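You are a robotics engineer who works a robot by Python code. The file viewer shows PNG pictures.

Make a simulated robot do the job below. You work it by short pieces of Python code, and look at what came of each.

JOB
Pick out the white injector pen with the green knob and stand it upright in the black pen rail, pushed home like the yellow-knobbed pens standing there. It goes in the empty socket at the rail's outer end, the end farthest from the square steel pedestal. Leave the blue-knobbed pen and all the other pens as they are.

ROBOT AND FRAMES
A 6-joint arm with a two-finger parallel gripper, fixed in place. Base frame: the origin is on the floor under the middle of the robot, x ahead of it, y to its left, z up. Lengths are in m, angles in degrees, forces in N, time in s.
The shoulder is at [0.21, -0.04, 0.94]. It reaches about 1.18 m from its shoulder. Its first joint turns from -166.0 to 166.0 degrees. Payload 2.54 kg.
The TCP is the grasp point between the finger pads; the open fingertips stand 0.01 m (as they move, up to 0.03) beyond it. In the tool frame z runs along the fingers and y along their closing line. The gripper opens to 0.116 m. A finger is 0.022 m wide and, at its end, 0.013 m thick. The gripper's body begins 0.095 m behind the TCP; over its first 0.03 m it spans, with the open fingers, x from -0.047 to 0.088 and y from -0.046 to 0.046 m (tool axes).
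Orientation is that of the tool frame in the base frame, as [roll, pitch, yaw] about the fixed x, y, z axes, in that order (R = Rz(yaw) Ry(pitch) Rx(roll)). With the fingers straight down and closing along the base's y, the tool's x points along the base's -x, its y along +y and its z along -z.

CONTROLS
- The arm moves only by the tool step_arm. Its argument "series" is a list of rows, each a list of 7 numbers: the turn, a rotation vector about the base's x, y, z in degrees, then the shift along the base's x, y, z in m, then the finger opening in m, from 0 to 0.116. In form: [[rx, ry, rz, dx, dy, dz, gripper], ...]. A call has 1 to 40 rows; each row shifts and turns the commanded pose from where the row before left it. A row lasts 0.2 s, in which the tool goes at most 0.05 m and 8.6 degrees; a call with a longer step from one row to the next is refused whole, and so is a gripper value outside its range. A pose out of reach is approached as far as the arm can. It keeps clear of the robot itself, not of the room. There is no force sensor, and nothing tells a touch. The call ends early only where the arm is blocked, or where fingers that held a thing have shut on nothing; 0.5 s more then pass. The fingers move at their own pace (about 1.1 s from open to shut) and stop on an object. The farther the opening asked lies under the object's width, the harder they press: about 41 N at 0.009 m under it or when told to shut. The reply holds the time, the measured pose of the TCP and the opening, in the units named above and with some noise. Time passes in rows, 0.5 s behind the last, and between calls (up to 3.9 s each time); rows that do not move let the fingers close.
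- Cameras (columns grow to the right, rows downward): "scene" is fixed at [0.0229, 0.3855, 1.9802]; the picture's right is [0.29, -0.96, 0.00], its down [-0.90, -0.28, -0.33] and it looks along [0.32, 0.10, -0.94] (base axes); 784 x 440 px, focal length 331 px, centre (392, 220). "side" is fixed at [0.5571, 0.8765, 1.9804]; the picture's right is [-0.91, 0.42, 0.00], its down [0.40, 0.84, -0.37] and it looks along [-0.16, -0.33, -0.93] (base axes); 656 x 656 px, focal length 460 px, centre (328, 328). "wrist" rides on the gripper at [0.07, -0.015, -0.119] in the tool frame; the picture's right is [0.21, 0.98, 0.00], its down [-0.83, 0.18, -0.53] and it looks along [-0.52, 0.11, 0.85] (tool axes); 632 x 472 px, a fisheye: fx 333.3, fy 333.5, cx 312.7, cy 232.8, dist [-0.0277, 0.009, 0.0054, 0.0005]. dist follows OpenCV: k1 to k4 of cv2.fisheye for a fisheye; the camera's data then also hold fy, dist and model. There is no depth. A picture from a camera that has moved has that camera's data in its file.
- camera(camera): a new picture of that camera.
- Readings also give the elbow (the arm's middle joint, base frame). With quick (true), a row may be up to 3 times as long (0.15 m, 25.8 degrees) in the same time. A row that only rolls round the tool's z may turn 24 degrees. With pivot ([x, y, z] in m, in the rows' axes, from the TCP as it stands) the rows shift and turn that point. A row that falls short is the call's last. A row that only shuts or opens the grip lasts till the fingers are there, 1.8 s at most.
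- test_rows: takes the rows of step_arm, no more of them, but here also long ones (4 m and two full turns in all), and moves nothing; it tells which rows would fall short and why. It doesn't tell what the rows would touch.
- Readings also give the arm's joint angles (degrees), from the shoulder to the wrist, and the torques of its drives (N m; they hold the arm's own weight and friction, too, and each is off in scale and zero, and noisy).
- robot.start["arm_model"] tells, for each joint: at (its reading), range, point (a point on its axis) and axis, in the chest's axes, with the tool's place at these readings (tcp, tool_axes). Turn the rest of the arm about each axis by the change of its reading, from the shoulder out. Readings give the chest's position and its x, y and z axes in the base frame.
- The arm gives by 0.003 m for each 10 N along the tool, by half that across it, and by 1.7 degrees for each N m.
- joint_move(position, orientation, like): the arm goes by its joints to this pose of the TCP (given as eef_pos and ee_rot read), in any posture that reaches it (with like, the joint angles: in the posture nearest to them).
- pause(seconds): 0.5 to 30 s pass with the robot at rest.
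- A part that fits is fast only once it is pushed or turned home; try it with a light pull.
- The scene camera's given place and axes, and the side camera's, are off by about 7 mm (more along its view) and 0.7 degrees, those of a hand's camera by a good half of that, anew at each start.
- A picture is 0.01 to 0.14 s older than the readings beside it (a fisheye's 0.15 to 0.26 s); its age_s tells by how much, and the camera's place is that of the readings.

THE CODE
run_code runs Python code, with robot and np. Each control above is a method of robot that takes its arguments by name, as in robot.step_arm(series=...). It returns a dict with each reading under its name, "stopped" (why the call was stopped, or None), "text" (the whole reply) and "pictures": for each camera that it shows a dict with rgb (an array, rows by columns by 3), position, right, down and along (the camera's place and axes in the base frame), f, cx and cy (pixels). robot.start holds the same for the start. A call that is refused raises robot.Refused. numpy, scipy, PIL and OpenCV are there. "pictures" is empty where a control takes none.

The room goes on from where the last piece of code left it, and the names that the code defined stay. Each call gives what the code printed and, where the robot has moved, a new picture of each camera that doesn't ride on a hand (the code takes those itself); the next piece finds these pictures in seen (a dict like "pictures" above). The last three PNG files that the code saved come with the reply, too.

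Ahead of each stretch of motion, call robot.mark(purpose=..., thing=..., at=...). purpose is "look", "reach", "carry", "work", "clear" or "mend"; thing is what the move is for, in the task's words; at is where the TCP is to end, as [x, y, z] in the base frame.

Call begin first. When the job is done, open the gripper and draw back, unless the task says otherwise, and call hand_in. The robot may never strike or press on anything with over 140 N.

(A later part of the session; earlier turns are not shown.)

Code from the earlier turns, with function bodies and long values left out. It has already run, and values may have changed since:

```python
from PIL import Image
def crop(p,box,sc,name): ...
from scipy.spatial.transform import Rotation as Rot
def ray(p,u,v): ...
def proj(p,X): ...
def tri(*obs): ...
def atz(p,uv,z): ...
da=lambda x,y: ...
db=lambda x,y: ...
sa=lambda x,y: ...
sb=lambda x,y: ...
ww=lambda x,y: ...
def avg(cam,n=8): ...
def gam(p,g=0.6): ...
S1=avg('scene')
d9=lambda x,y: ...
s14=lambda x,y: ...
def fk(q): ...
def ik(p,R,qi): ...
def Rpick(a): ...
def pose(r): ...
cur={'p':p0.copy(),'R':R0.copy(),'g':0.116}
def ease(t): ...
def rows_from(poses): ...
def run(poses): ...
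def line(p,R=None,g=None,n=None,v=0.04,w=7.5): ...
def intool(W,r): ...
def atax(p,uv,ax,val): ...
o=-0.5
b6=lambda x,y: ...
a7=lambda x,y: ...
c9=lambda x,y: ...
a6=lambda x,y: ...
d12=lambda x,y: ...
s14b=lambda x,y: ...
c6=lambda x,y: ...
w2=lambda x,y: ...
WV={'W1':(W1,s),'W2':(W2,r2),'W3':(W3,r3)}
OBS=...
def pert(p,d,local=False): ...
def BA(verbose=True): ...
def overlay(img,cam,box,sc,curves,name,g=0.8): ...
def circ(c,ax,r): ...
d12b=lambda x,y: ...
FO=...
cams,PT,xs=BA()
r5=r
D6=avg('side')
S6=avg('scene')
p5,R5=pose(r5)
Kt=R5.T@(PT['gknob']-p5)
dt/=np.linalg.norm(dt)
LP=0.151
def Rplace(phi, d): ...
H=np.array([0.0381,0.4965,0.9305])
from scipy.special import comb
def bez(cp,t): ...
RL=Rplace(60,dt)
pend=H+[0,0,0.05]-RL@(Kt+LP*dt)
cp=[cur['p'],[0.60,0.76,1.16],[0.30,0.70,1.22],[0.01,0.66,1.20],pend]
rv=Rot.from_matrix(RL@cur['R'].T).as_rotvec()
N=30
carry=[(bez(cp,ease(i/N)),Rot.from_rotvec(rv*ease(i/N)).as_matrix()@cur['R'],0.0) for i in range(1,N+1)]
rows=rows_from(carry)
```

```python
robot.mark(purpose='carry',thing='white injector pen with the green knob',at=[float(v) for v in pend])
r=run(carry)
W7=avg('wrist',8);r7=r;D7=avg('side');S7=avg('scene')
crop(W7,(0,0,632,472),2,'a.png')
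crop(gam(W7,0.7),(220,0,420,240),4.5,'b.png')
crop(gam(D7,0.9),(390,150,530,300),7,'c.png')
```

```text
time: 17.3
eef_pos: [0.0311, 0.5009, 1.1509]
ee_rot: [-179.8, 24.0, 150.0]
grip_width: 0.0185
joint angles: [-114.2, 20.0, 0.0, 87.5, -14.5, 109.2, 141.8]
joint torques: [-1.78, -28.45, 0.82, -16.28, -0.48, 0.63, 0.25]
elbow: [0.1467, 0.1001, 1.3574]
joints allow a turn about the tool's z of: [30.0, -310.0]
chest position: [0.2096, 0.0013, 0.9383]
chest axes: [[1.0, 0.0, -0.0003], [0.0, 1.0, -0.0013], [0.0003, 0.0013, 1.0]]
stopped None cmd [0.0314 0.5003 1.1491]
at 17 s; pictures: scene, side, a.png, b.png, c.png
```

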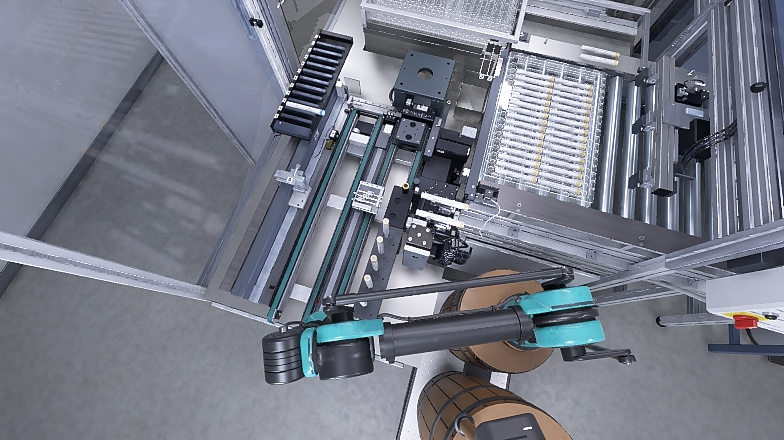

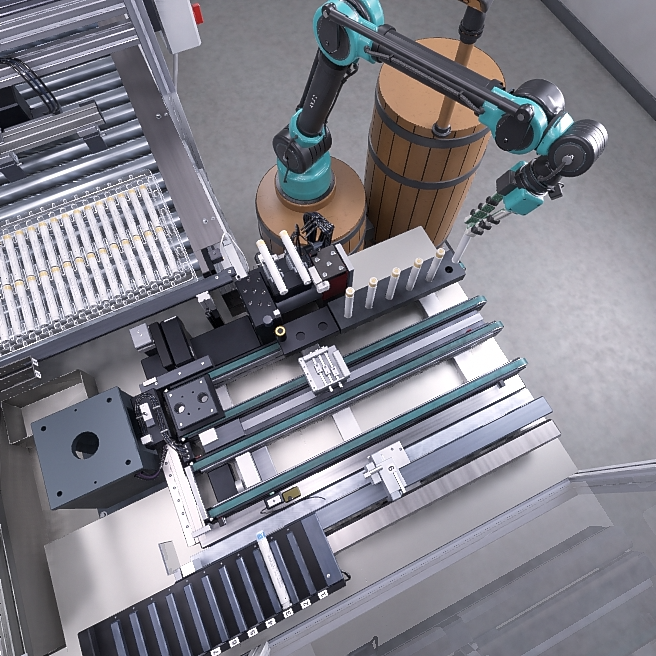

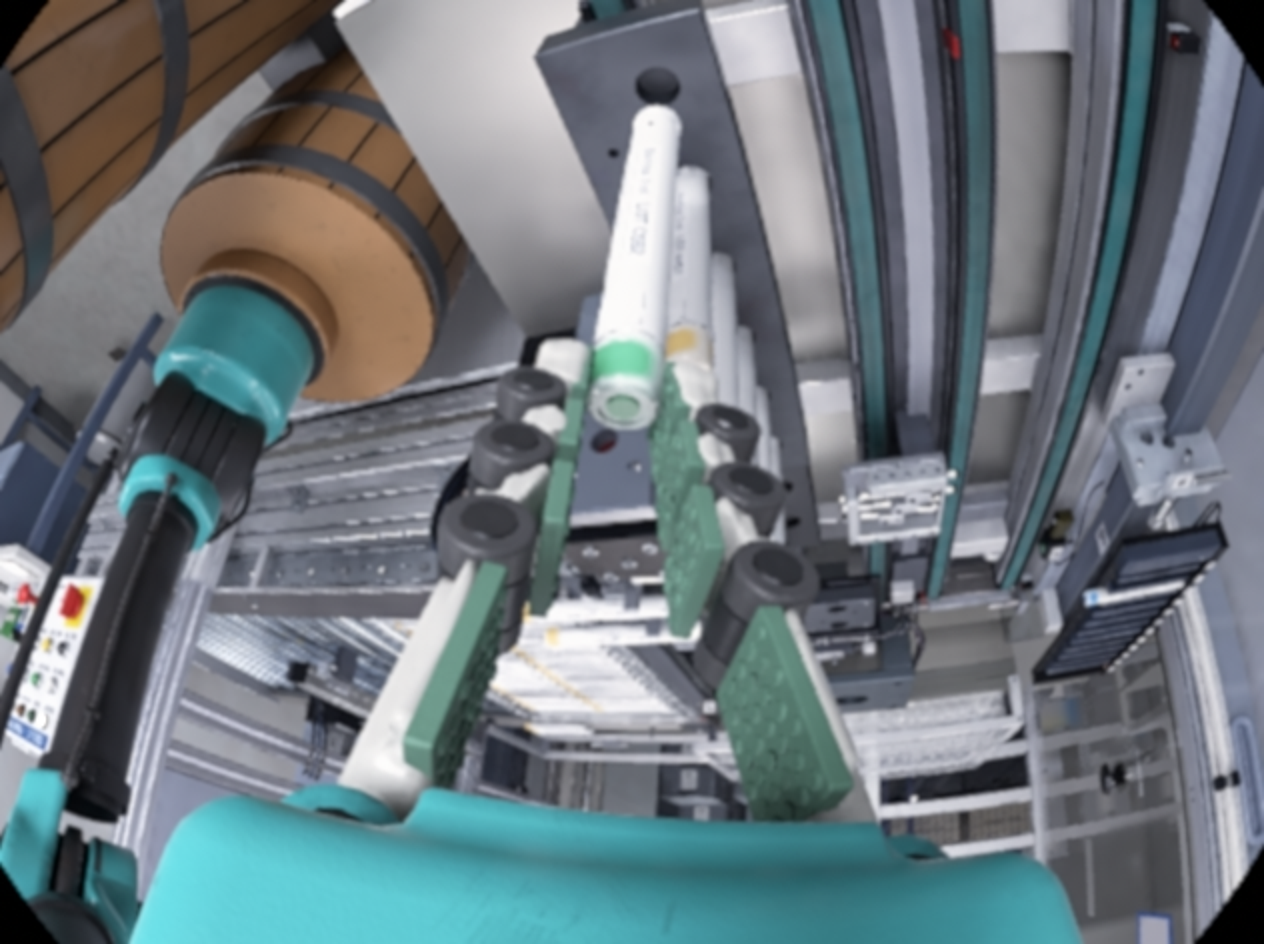

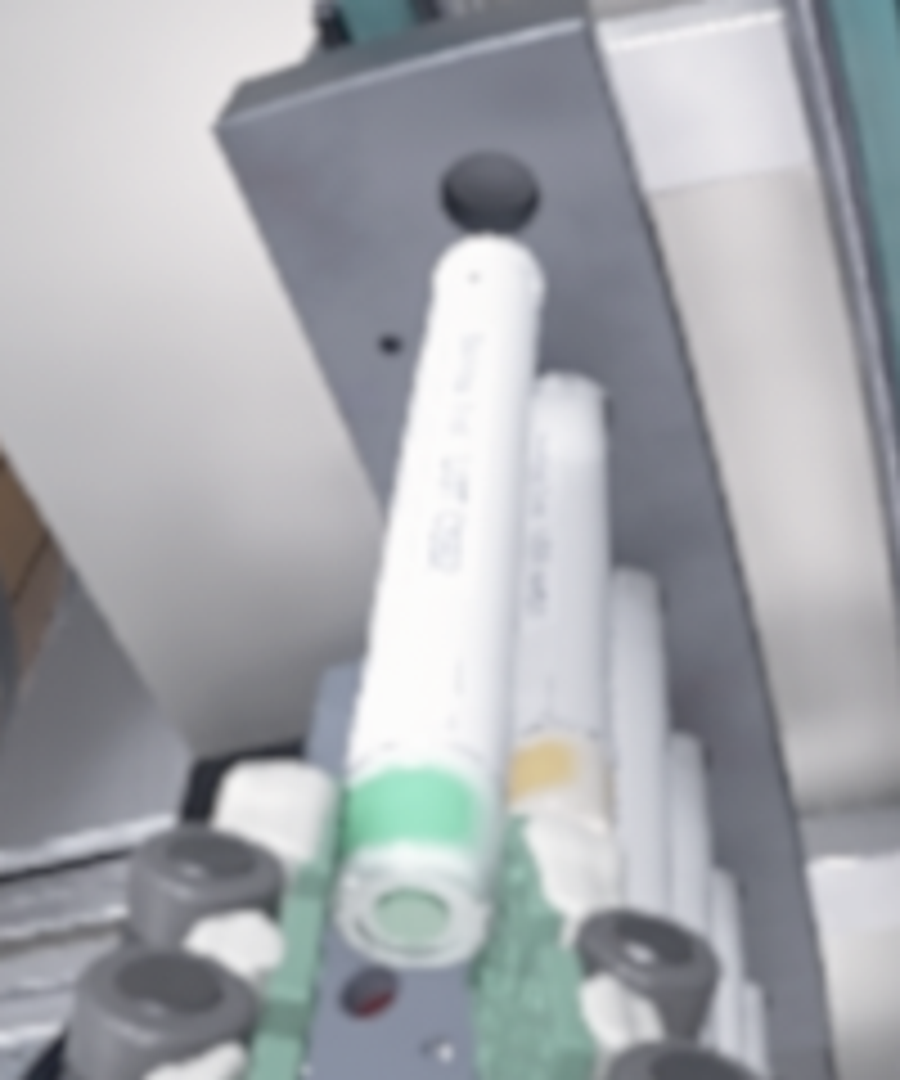

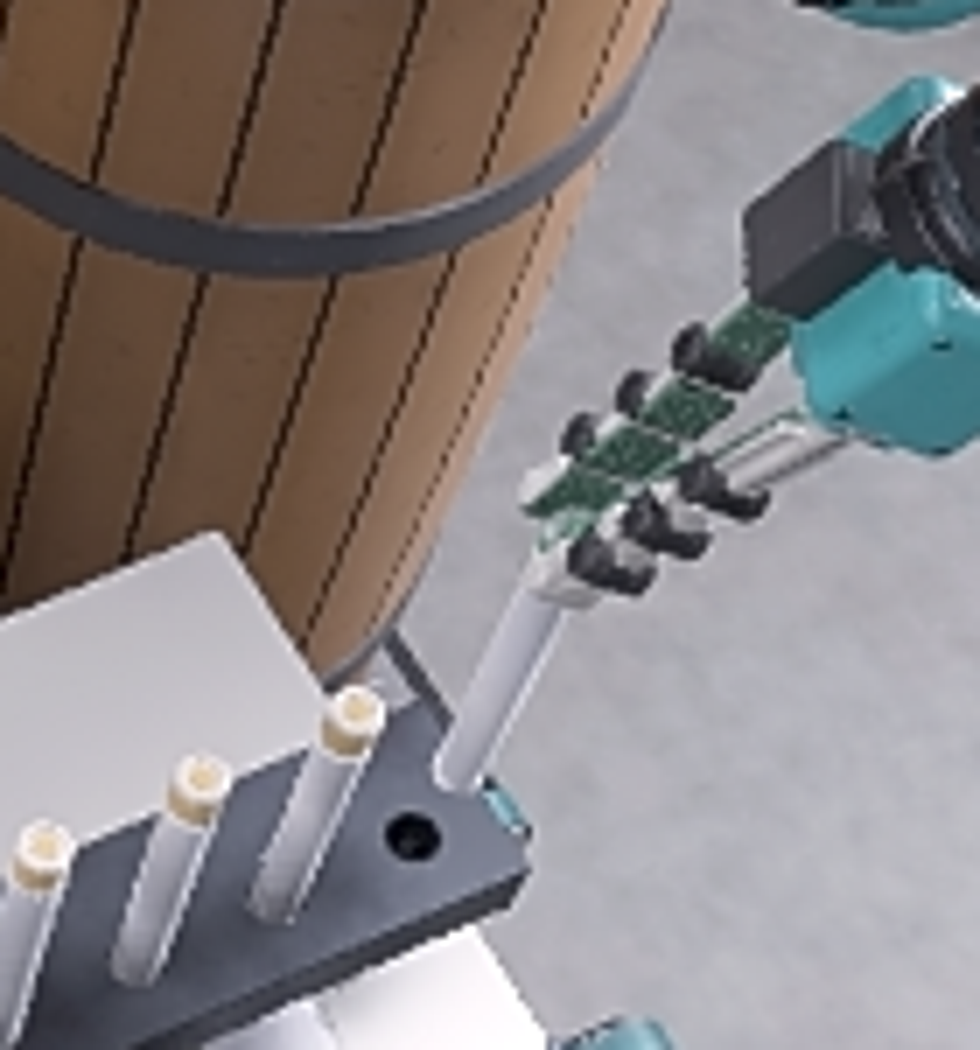

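```python
crop(gam(W7,0.9),(260,0,370,100),10,'a.png')
crop(gam(D7,0.8),(425,220,485,290),15,'b.png')
crop(gam(S1,0.8),(340,290,390,345),18,'c.png')
```

```text
at 17 s; pictures: a.png, b.png, c.png
```

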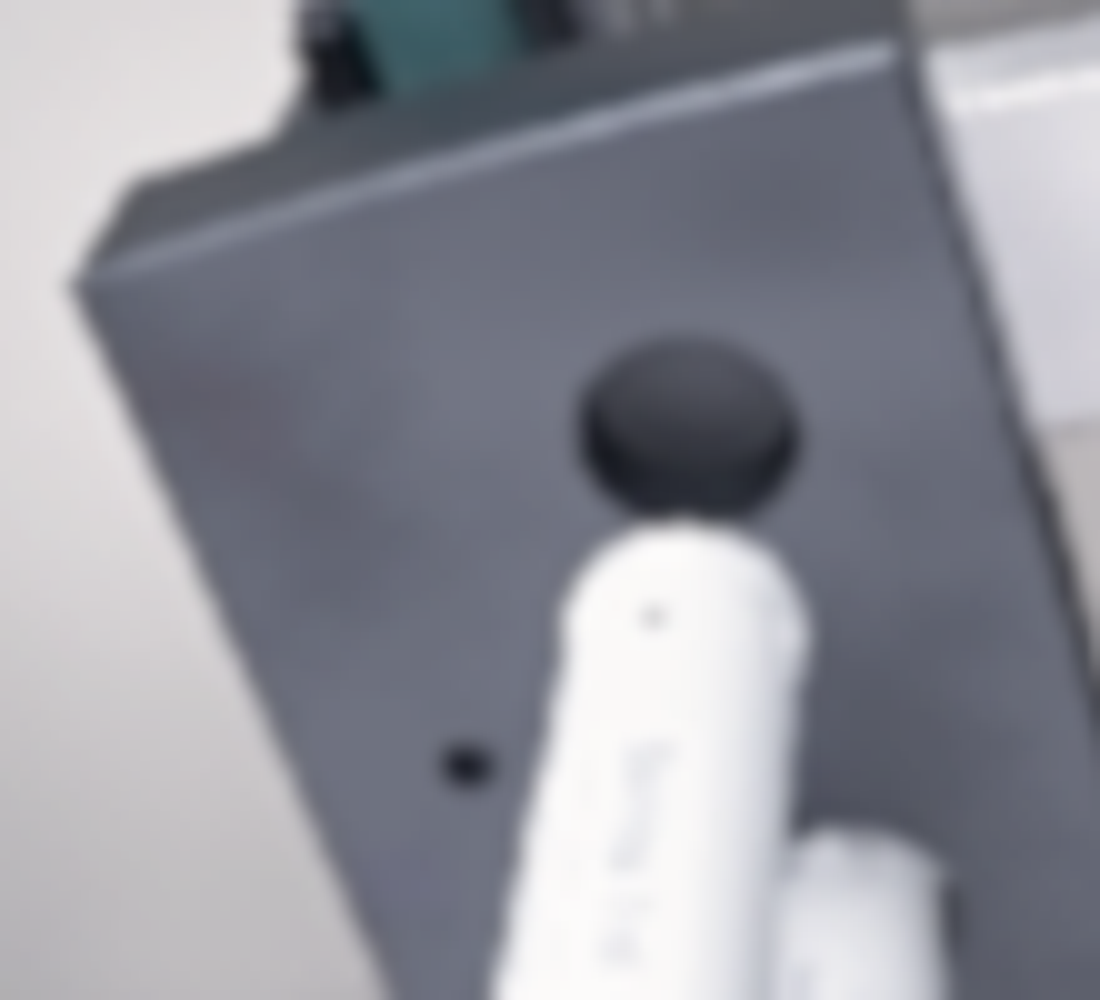

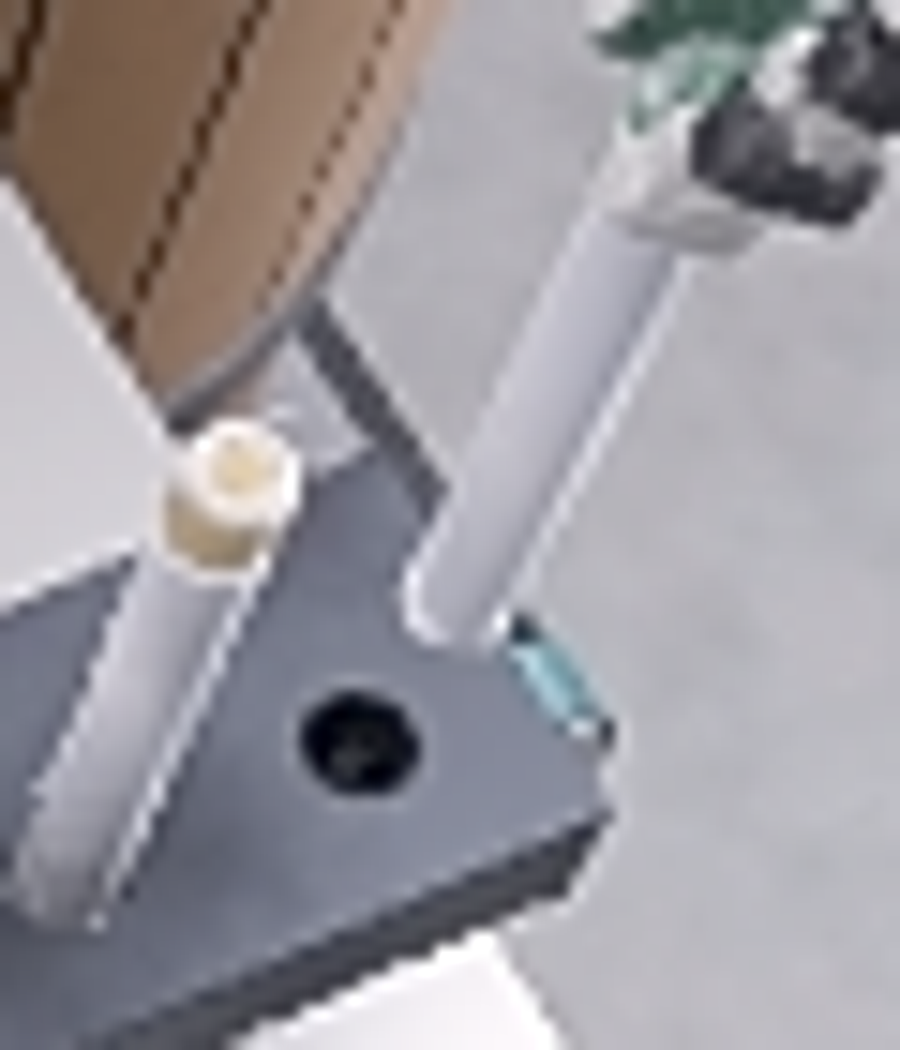

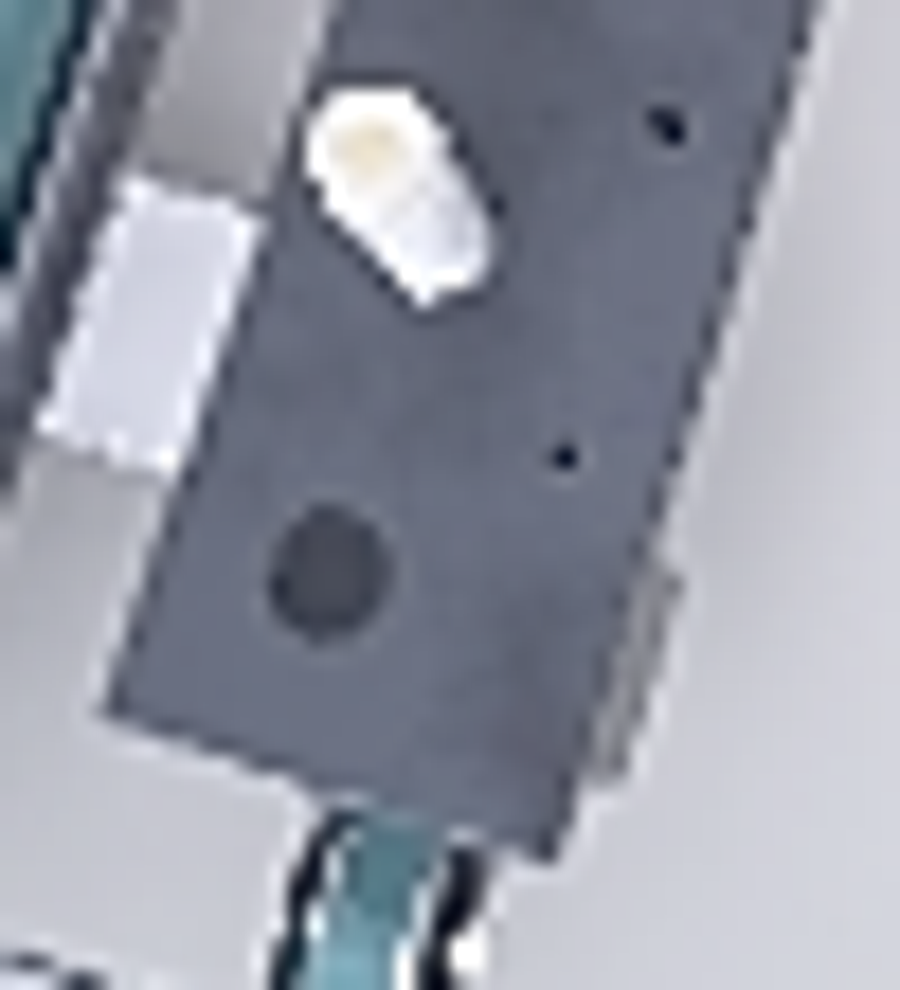

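```python
a10=lambda x,y:(260+x/10+o,y/10+o); d15=lambda x,y:(425+x/15,220+y/15); s18=lambda x,y:(340+x/18,290+y/18); d7=lambda x,y:(390+x/7,150+y/7); b45=lambda x,y:(220+x/4.5+o,y/4.5+o)
WV['W7']=(W7,r7)
OBS['hole']=[('D',d15(360,744)),('S',s18(329,574)),('W7',a10(689,434))]
OBS['small']=[('S',s18(565,457)),('W7',a10(467,765))]
OBS['cornerA']=[('S',s18(553,866)),('W7',a10(74,284)),('D',d15(378,455))]
OBS['cornerB']=[('S',s18(100,715)),('W7',a10(908,46)),('D',d15(612,812))]
OBS['ptip']=[('D',d15(456,602)),('W7',a10(684,624))]
OBS['bknob'].append(('W7',w2(1086,599)))
FO+=[('W7','tip',-1,'D',d7(524,511)),('W7','tip',-1,'W7',b45(347,787)),('W7','tip',1,'W7',b45(510,815))]
cams,PT,xs=BA()
p7,R7=pose(r7);print('pred tip',p7+R7@(Kt+LP*dt),'pred knob',p7+R7@Kt,'knob by wrist',atz(cams['W7'],b45(412,915),(p7+R7@Kt)[2]))
def pen_curves(K,T,r=.0095):
    d=T-K
    return [(circ(K+d*t,d,r),(255,0,0)) for t in(0,.35,.7,1)]
cv=pen_curves(p7+R7@Kt,PT['ptip'])+[(circ(PT['hole'],[0,0,1],.0107),(0,255,0)),([PT['hole'],PT['hole']+[0,0,.05],PT['hole']+[0,0,.1],PT['hole']+[0,0,.15],PT['hole']+[0,0,.2]],(0,255,0))]
overlay(W7,cams['W7'],(270,20,380,230),5,cv,'a.png')
overlay(D7,cams['D'],(425,210,490,290),13,cv,'b.png')
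```

```text
cost 73.11819024281274 302
[[ 0.0023  0.0033 -0.0004  0.005  -0.0008  0.0047]
 [ 0.005   0.002  -0.0046 -0.0056 -0.007   0.0061]
 [ 0.0006  0.0009 -0.0071 -0.0002  0.0016  0.0071]
 [-0.0003  0.0004 -0.0004 -0.0015  0.0022 -0.0004]
 [ 0.     -0.0001  0.0001  0.      0.0001 -0.0002]
 [ 0.      0.0001 -0.0023 -0.0047  0.0001 -0.    ]
 [-0.0007 -0.0016  0.0002  0.0021  0.0002  0.0005]
 [ 0.0004  0.0003  0.0002 -0.0004  0.0003 -0.    ]
 [ 0.      0.0002 -0.0001  0.001   0.0001  0.0007]]
gknob [0.6377 0.8598 0.9462] [0.0005 0.0011 0.0013] [('W2', 0.2), ('W3', 0.3), ('D', 0.2), ('S', 0.4), ('W1', 0.4), ('W4', 0.3)]
bknob [0.7108 0.8593 0.9471] [0.0008 0.0011 0.0013] [('W2', 0.6), ('W3', 0.1), ('D', 0.2), ('S', 0.4), ('W7', 0.3)]
screw [0.6153 0.9926 0.9592] [0.0007 0.0013 0.0014] [('W2', 0.6), ('W3', 0.3), ('D', 0.1), ('S', 0.1)]
ps1 [0.6564 0.8805 0.9373] [0.0006 0.0012 0.0014] [('W2', 0.3), ('W3', 0.3), ('D', 0.1), ('W4', 0.5)]
ps2 [0.6936 0.881  0.9368] [0.0007 0.0012 0.0013] [('W2', 0.2), ('W3', 0.5), ('D', 0.1), ('S', 0.3), ('W4', 0.6)]
lab1 [0.6385 1.0167 0.9618] [0.0007 0.0014 0.0014] [('W2', 0.3), ('W3', 0.2), ('D', 0.1), ('S', 0.1), ('W1', 0.1)]
lab2 [0.6755 1.0168 0.9616] [0.0008 0.0014 0.0014] [('W2', 0.2), ('W3', 0.2), ('D', 0.1), ('S', 0.1), ('W1', 0.1)]
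lab3 [0.7127 1.0172 0.9613] [0.0008 0.0014 0.0013] [('W2', 0.1), ('W3', 0.2), ('D', 0.1), ('S', 0.1), ('W1', 0.1)]
blk2 [0.5914 0.8774 0.9563] [0.0006 0.0012 0.0013] [('W2', 0.3), ('W3', 1.2), ('D', 0.1), ('W4', 0.8)]
led [0.6627 0.7977 0.8926] [0.0008 0.0011 0.0023] [('W2', 1.6), ('W3', 0.5), ('D', 0.1), ('S', 0.3)]
hole [0.0373 0.4959 0.9347] [0.0013 0.0012 0.002 ] [('D', 0.2), ('S', 0.2), ('W7', 0.2)]
fx1 [0.7827 0.5324 0.9098] [0.0013 0.001  0.0019] [('W1', 0.1), ('D', 0.2), ('S', 0.3)]
m1 [0.3075 0.3701 1.0231] [0.0011 0.0008 0.0017] [('W1', 0.3), ('D', 0.2), ('S', 0.2)]
m2 [0.3286 0.3922 1.0222] [0.001  0.0008 0.0016] [('W1', 0.2), ('D', 0.2), ('S', 0.3)]
m3 [0.3071 0.4145 1.0228] [0.001  0.0009 0.0017] [('W1', 0.4), ('D', 0.4), ('S', 0.2)]
top0 [0.0953 0.4964 1.0665] [0.0013 0.0013 0.0024] [('D', 0.1), ('S', 0.1)]
top1 [0.1534 0.4958 1.0654] [0.0011 0.0012 0.0017] [('D', 0.5), ('S', 0.1), ('W1', 0.6)]
top2 [0.2106 0.4956 1.0654] [0.001  0.0011 0.0015] [('D', 0.3), ('S', 0.3), ('W1', 0.2)]
top3 [0.2684 0.4954 1.0653] [0.0009 0.001  0.0015] [('D', 0.3), ('S', 0.3), ('W1', 0.3)]
top4 [0.3259 0.4955 1.0659] [0.0009 0.0009 0.0014] [('D', 0.1), ('S', 0.2), ('W1', 0.1)]
dot [0.6342 0.9914 0.9551] [0.0007 0.0014 0.0014] [('W4', 0.4), ('W3', 0.6), ('D', 0.0)]
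bdot [0.7086 0.9923 0.9546] [0.0008 0.0014 0.0013] [('W4', 0.3), ('W3', 0.5), ('D', 0.1), ('W2', 0.1)]
small [0.0662 0.4638 0.9366] [0.0015 0.0013 0.0026] [('S', 0.1), ('W7', 0.1)]
cornerA [0.0044 0.4463 0.9338] [0.0013 0.0014 0.0023] [('S', 0.1), ('W7', 0.3), ('D', 0.7)]
cornerB [0.0045 0.526  0.9328] [0.0012 0.0012 0.0023] [('S', 0.1), ('W7', 0.2), ('D', 0.2)]
ptip [0.0345 0.4985 0.9851] [0.0013 0.0011 0.0018] [('D', 0.1), ('W7', 0.1)]
pred tip [0.0372 0.4967 0.9823] pred knob [0.0377 0.497  1.1333] knob by wrist [0.0362 0.4969 1.1333]
at 17 s; pictures: a.png, b.png
```

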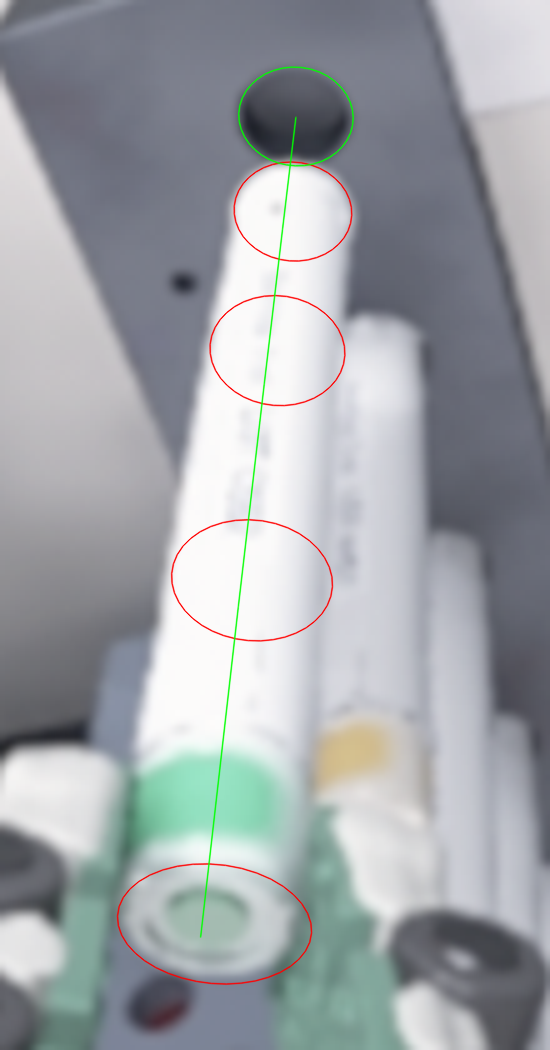

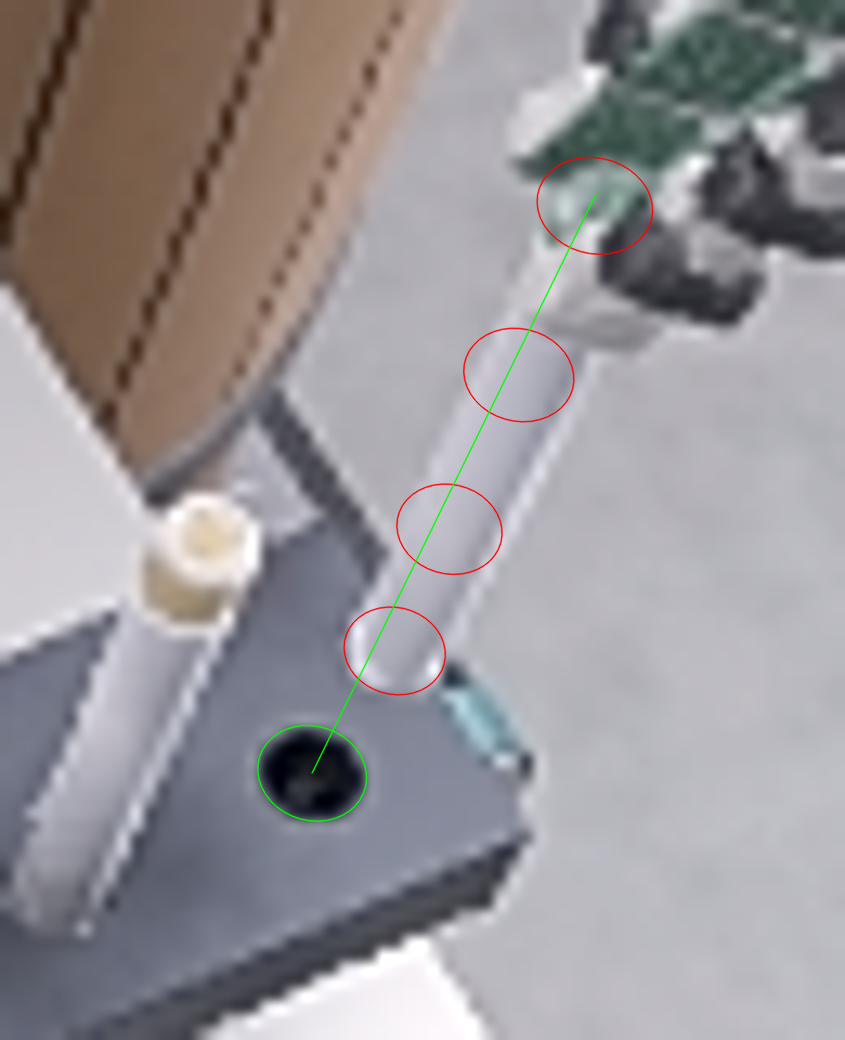

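```python
from scipy.ndimage import map_coordinates
def projN(p,X):
    d=X-p['position'];c=np.stack([d@p['right'],d@p['down'],d@p['along']],-1)
    if p.get('model')=='fisheye':
        r=np.hypot(c[...,0],c[...,1]);t=np.arctan2(r,c[...,2]);k=p['dist'];td=t*(1+k[0]*t**2+k[1]*t**4+k[2]*t**6+k[3]*t**8)
        return p['cx']+p['f']*td*c[...,0]/r,p['cy']+p['fy']*td*c[...,1]/r
    return p['cx']+p['f']*c[...,0]/c[...,2]-.5,p['cy']+p['f']*c[...,1]/c[...,2]-.5
def rect(img,cam,xy,z0,z1,hw=0.02,st=0.00025,lines=True):
    v=np.array([xy[0],xy[1],0])-cam['position'];v[2]=0;v/=np.linalg.norm(v);lat=np.array([v[1],-v[0],0])
    a=np.arange(-hw,hw+1e-9,st);z=np.arange(z1,z0,-st)
    X=np.array([xy[0],xy[1],0])+a[None,:,None]*lat+z[:,None,None]*np.array([0,0,1])
    u,w=projN(cam,X)
    im=np.stack([map_coordinates(img['rgb'][...,c].astype(float),[w,u],order=3) for c in range(3)],-1).clip(0,255)
    out=im.astype(np.uint8).copy()
    if lines:
        for q in(-.0095,0,.0095): out[::3,int(round((q+hw)/st))]=(255,0,0)
    return out,im,a,z,lat
H=PT['hole']
ims=[rect(D7,cams['D'],PT[k],0.9,1.15)[0] for k in('top2','top1','top0','hole')]+[rect(W7,cams['W7'],H,0.9,1.15)[0],rect(W7,cams['W7'],PT['top0'],0.9,1.15)[0]]
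Image.fromarray(np.hstack(ims)).save('a.png')
print(rect(D7,cams['D'],H,0.9,1.15)[4],rect(W7,cams['W7'],H,0.9,1.15)[4])
```

```text
[-0.5984  0.8012  0.    ] [-0.3944 -0.919   0.    ]
at 17 s; pictures: a.png
```

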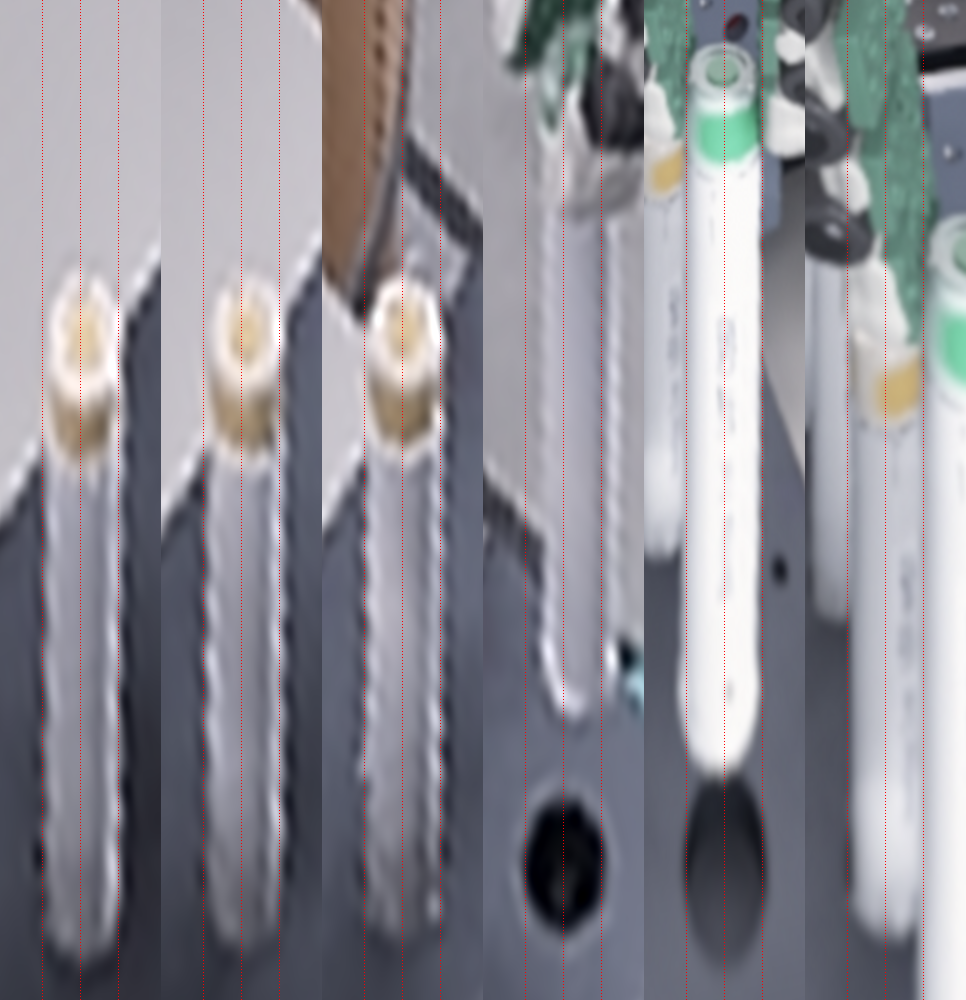

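```python
tipoff=PT['ptip']-p7
dR=Rot.from_rotvec(np.radians(0.35)*np.cross([0,0,-1],[0.35,-0.93,0])).as_matrix()
tgt=cur['p']+np.array([0.003,-0.0028,-0.042])-(dR@tipoff-tipoff)
robot.mark(purpose='carry',thing='white injector pen with the green knob',at=[float(v) for v in tgt])
r=run(line(tgt,dR@cur['R'],n=6))
W8=avg('wrist',8);r8=r;D8=avg('side')
def wcam(W,r):
    p,R=pose(r);T=pert(intool(W,r),xs[12:18]);T['position']=p+R@T['position']
    for a in('right','down','along'):T[a]=R@T[a]
    return T
def show(W,D,r):
    ims=[rect(D,cams['D'],PT[k],0.9,1.12,st=0.0002)[0] for k in('top0','hole')]+[rect(W,wcam(W,r),H,0.9,1.12,st=0.0002)[0],rect(W,wcam(W,r),PT['top0'],0.9,1.12,st=0.0002)[0]]
    Image.fromarray(np.hstack(ims)).save('a.png')
    crop(gam(W,0.9),(270,10,380,110),10,'b.png')
    crop(gam(D,0.8),(425,220,485,290),15,'c.png')
show(W8,D8,r8)
```

```text
time: 18.9
eef_pos: [0.032, 0.4993, 1.1083]
ee_rot: [-179.5, 24.3, 150.2]
grip_width: 0.0185
joint angles: [-114.1, 20.0, 0.0, 93.8, -14.5, 109.8, 141.5]
joint torques: [-0.74, -27.87, 0.49, -16.65, -0.48, 0.47, 0.22]
elbow: [0.1467, 0.1001, 1.3574]
joints allow a turn about the tool's z of: [30.0, -310.0]
chest position: [0.2096, 0.0012, 0.9383]
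chest axes: [[1.0, 0.0, -0.0003], [0.0, 1.0, -0.0013], [0.0003, 0.0013, 1.0]]
stopped None cmd [0.0341 0.4985 1.1071]
at 19 s; pictures: scene, side, a.png, b.png, c.png
```

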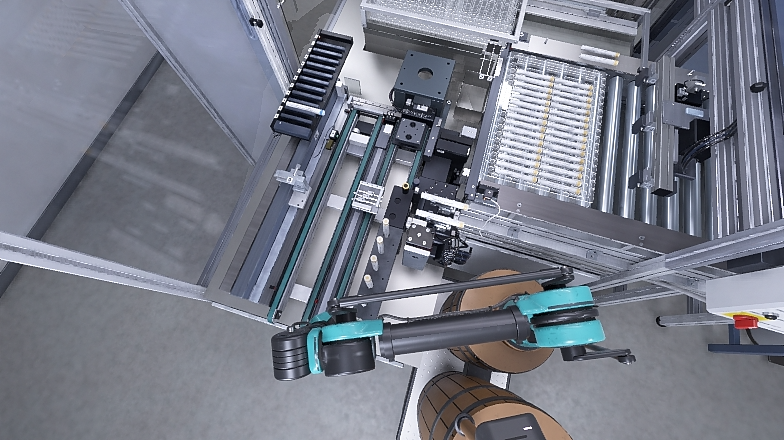

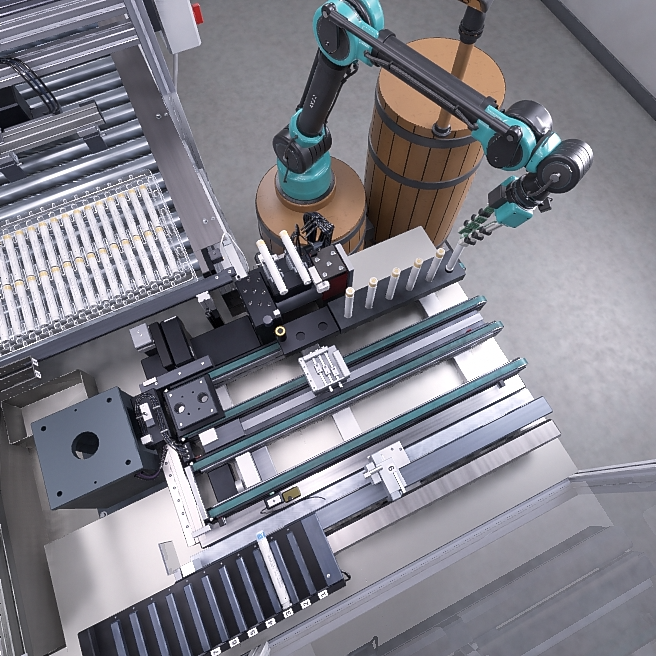

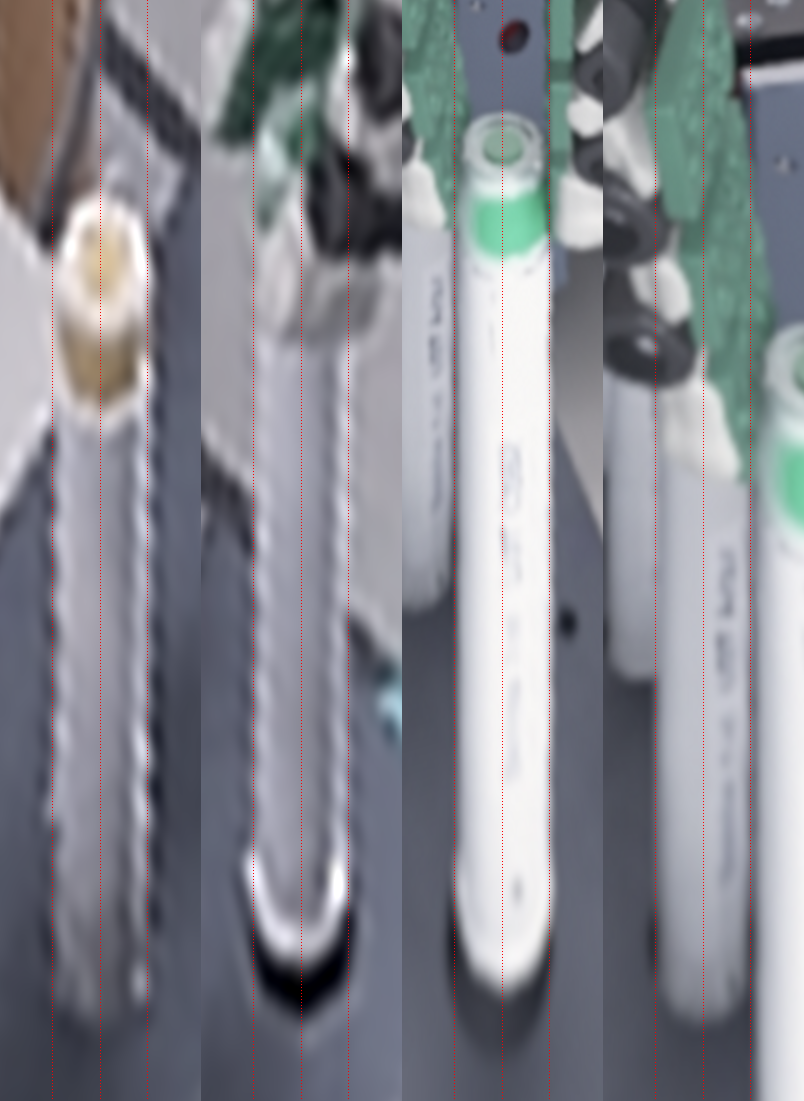

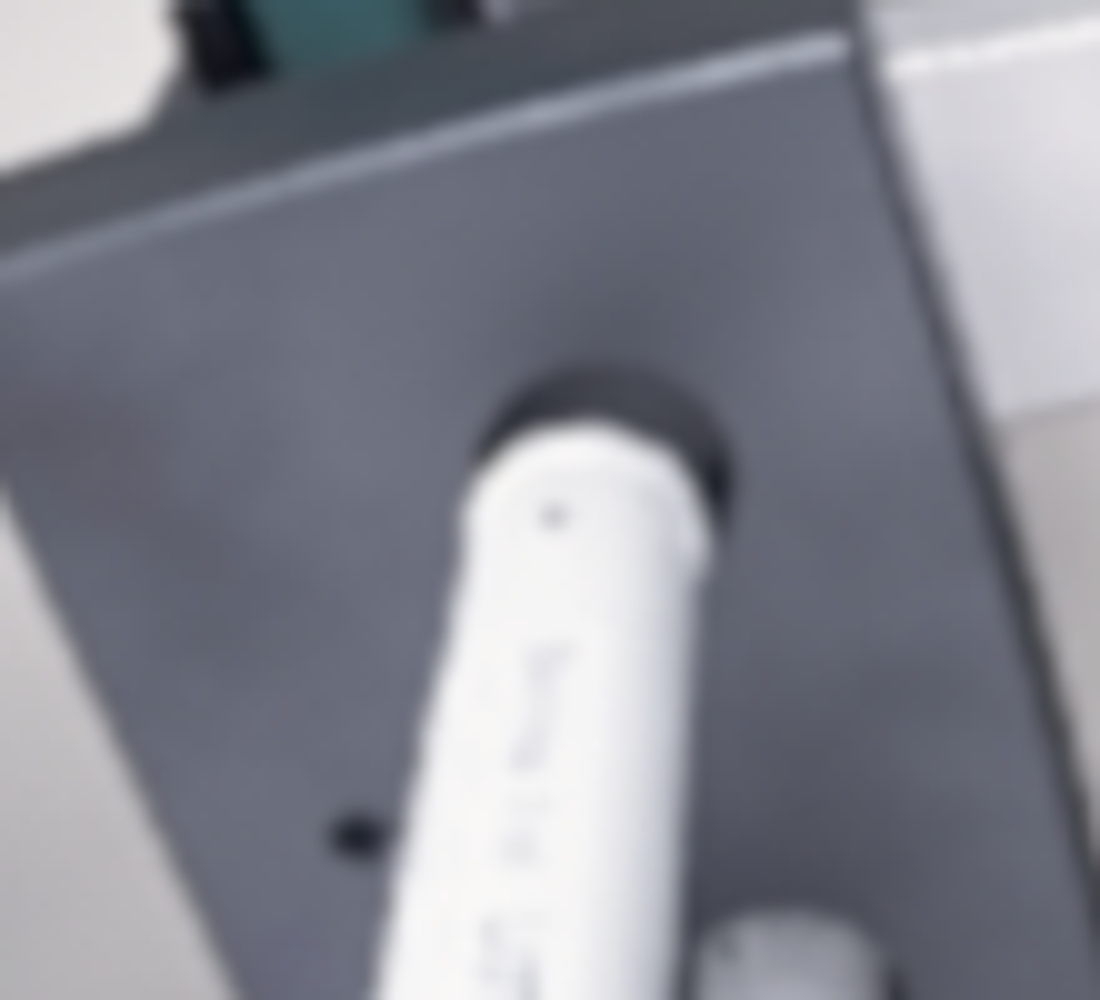

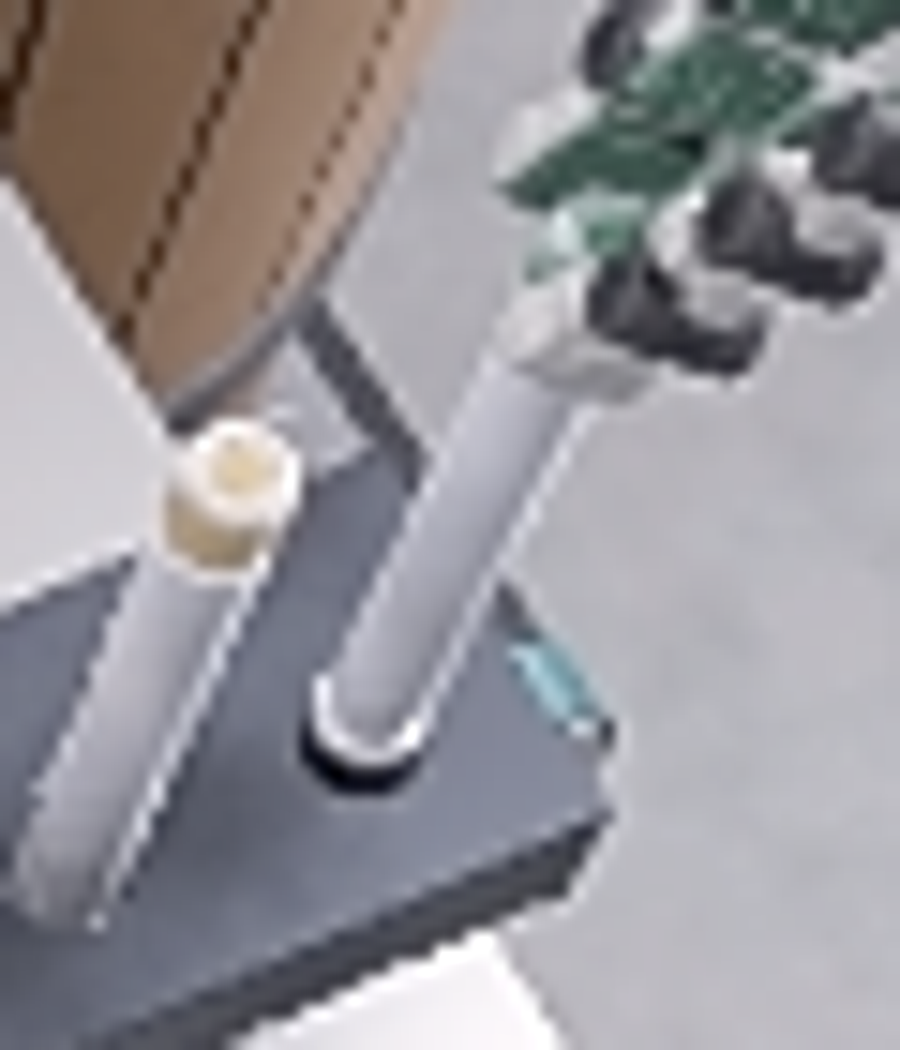

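```python
tgt=cur['p']+np.array([0,0.0008,-0.013])
robot.mark(purpose='carry',thing='white injector pen with the green knob',at=[float(v) for v in tgt])
c=cur['p'].copy()
r=run([(c+np.array([0,0.0008,-dz]),cur['R'],0.0) for dz in(0.002,0.005,0.008,0.011,0.013)])
W9=avg('wrist',8);r9=r;D9=avg('side')
show(W9,D9,r9)
```

```text
time: 20.1
eef_pos: [0.0328, 0.4987, 1.1022]
ee_rot: [-179.8, 24.7, 150.1]
grip_width: 0.0185
joint angles: [-114.2, 20.2, 0.0, 94.9, -14.9, 109.9, 141.6]
joint torques: [-1.27, -25.24, 0.88, -9.3, 0.54, -0.58, 0.18]
elbow: [0.1491, 0.1007, 1.3581]
joints allow a turn about the tool's z of: [30.0, -310.0]
chest position: [0.2096, 0.0007, 0.9384]
chest axes: [[1.0, 0.0, -0.0002], [0.0, 1.0, -0.0008], [0.0002, 0.0008, 1.0]]
stopped None cmd [0.0341 0.4993 1.0941]
at 20 s; pictures: scene, side, a.png, b.png, c.png
```

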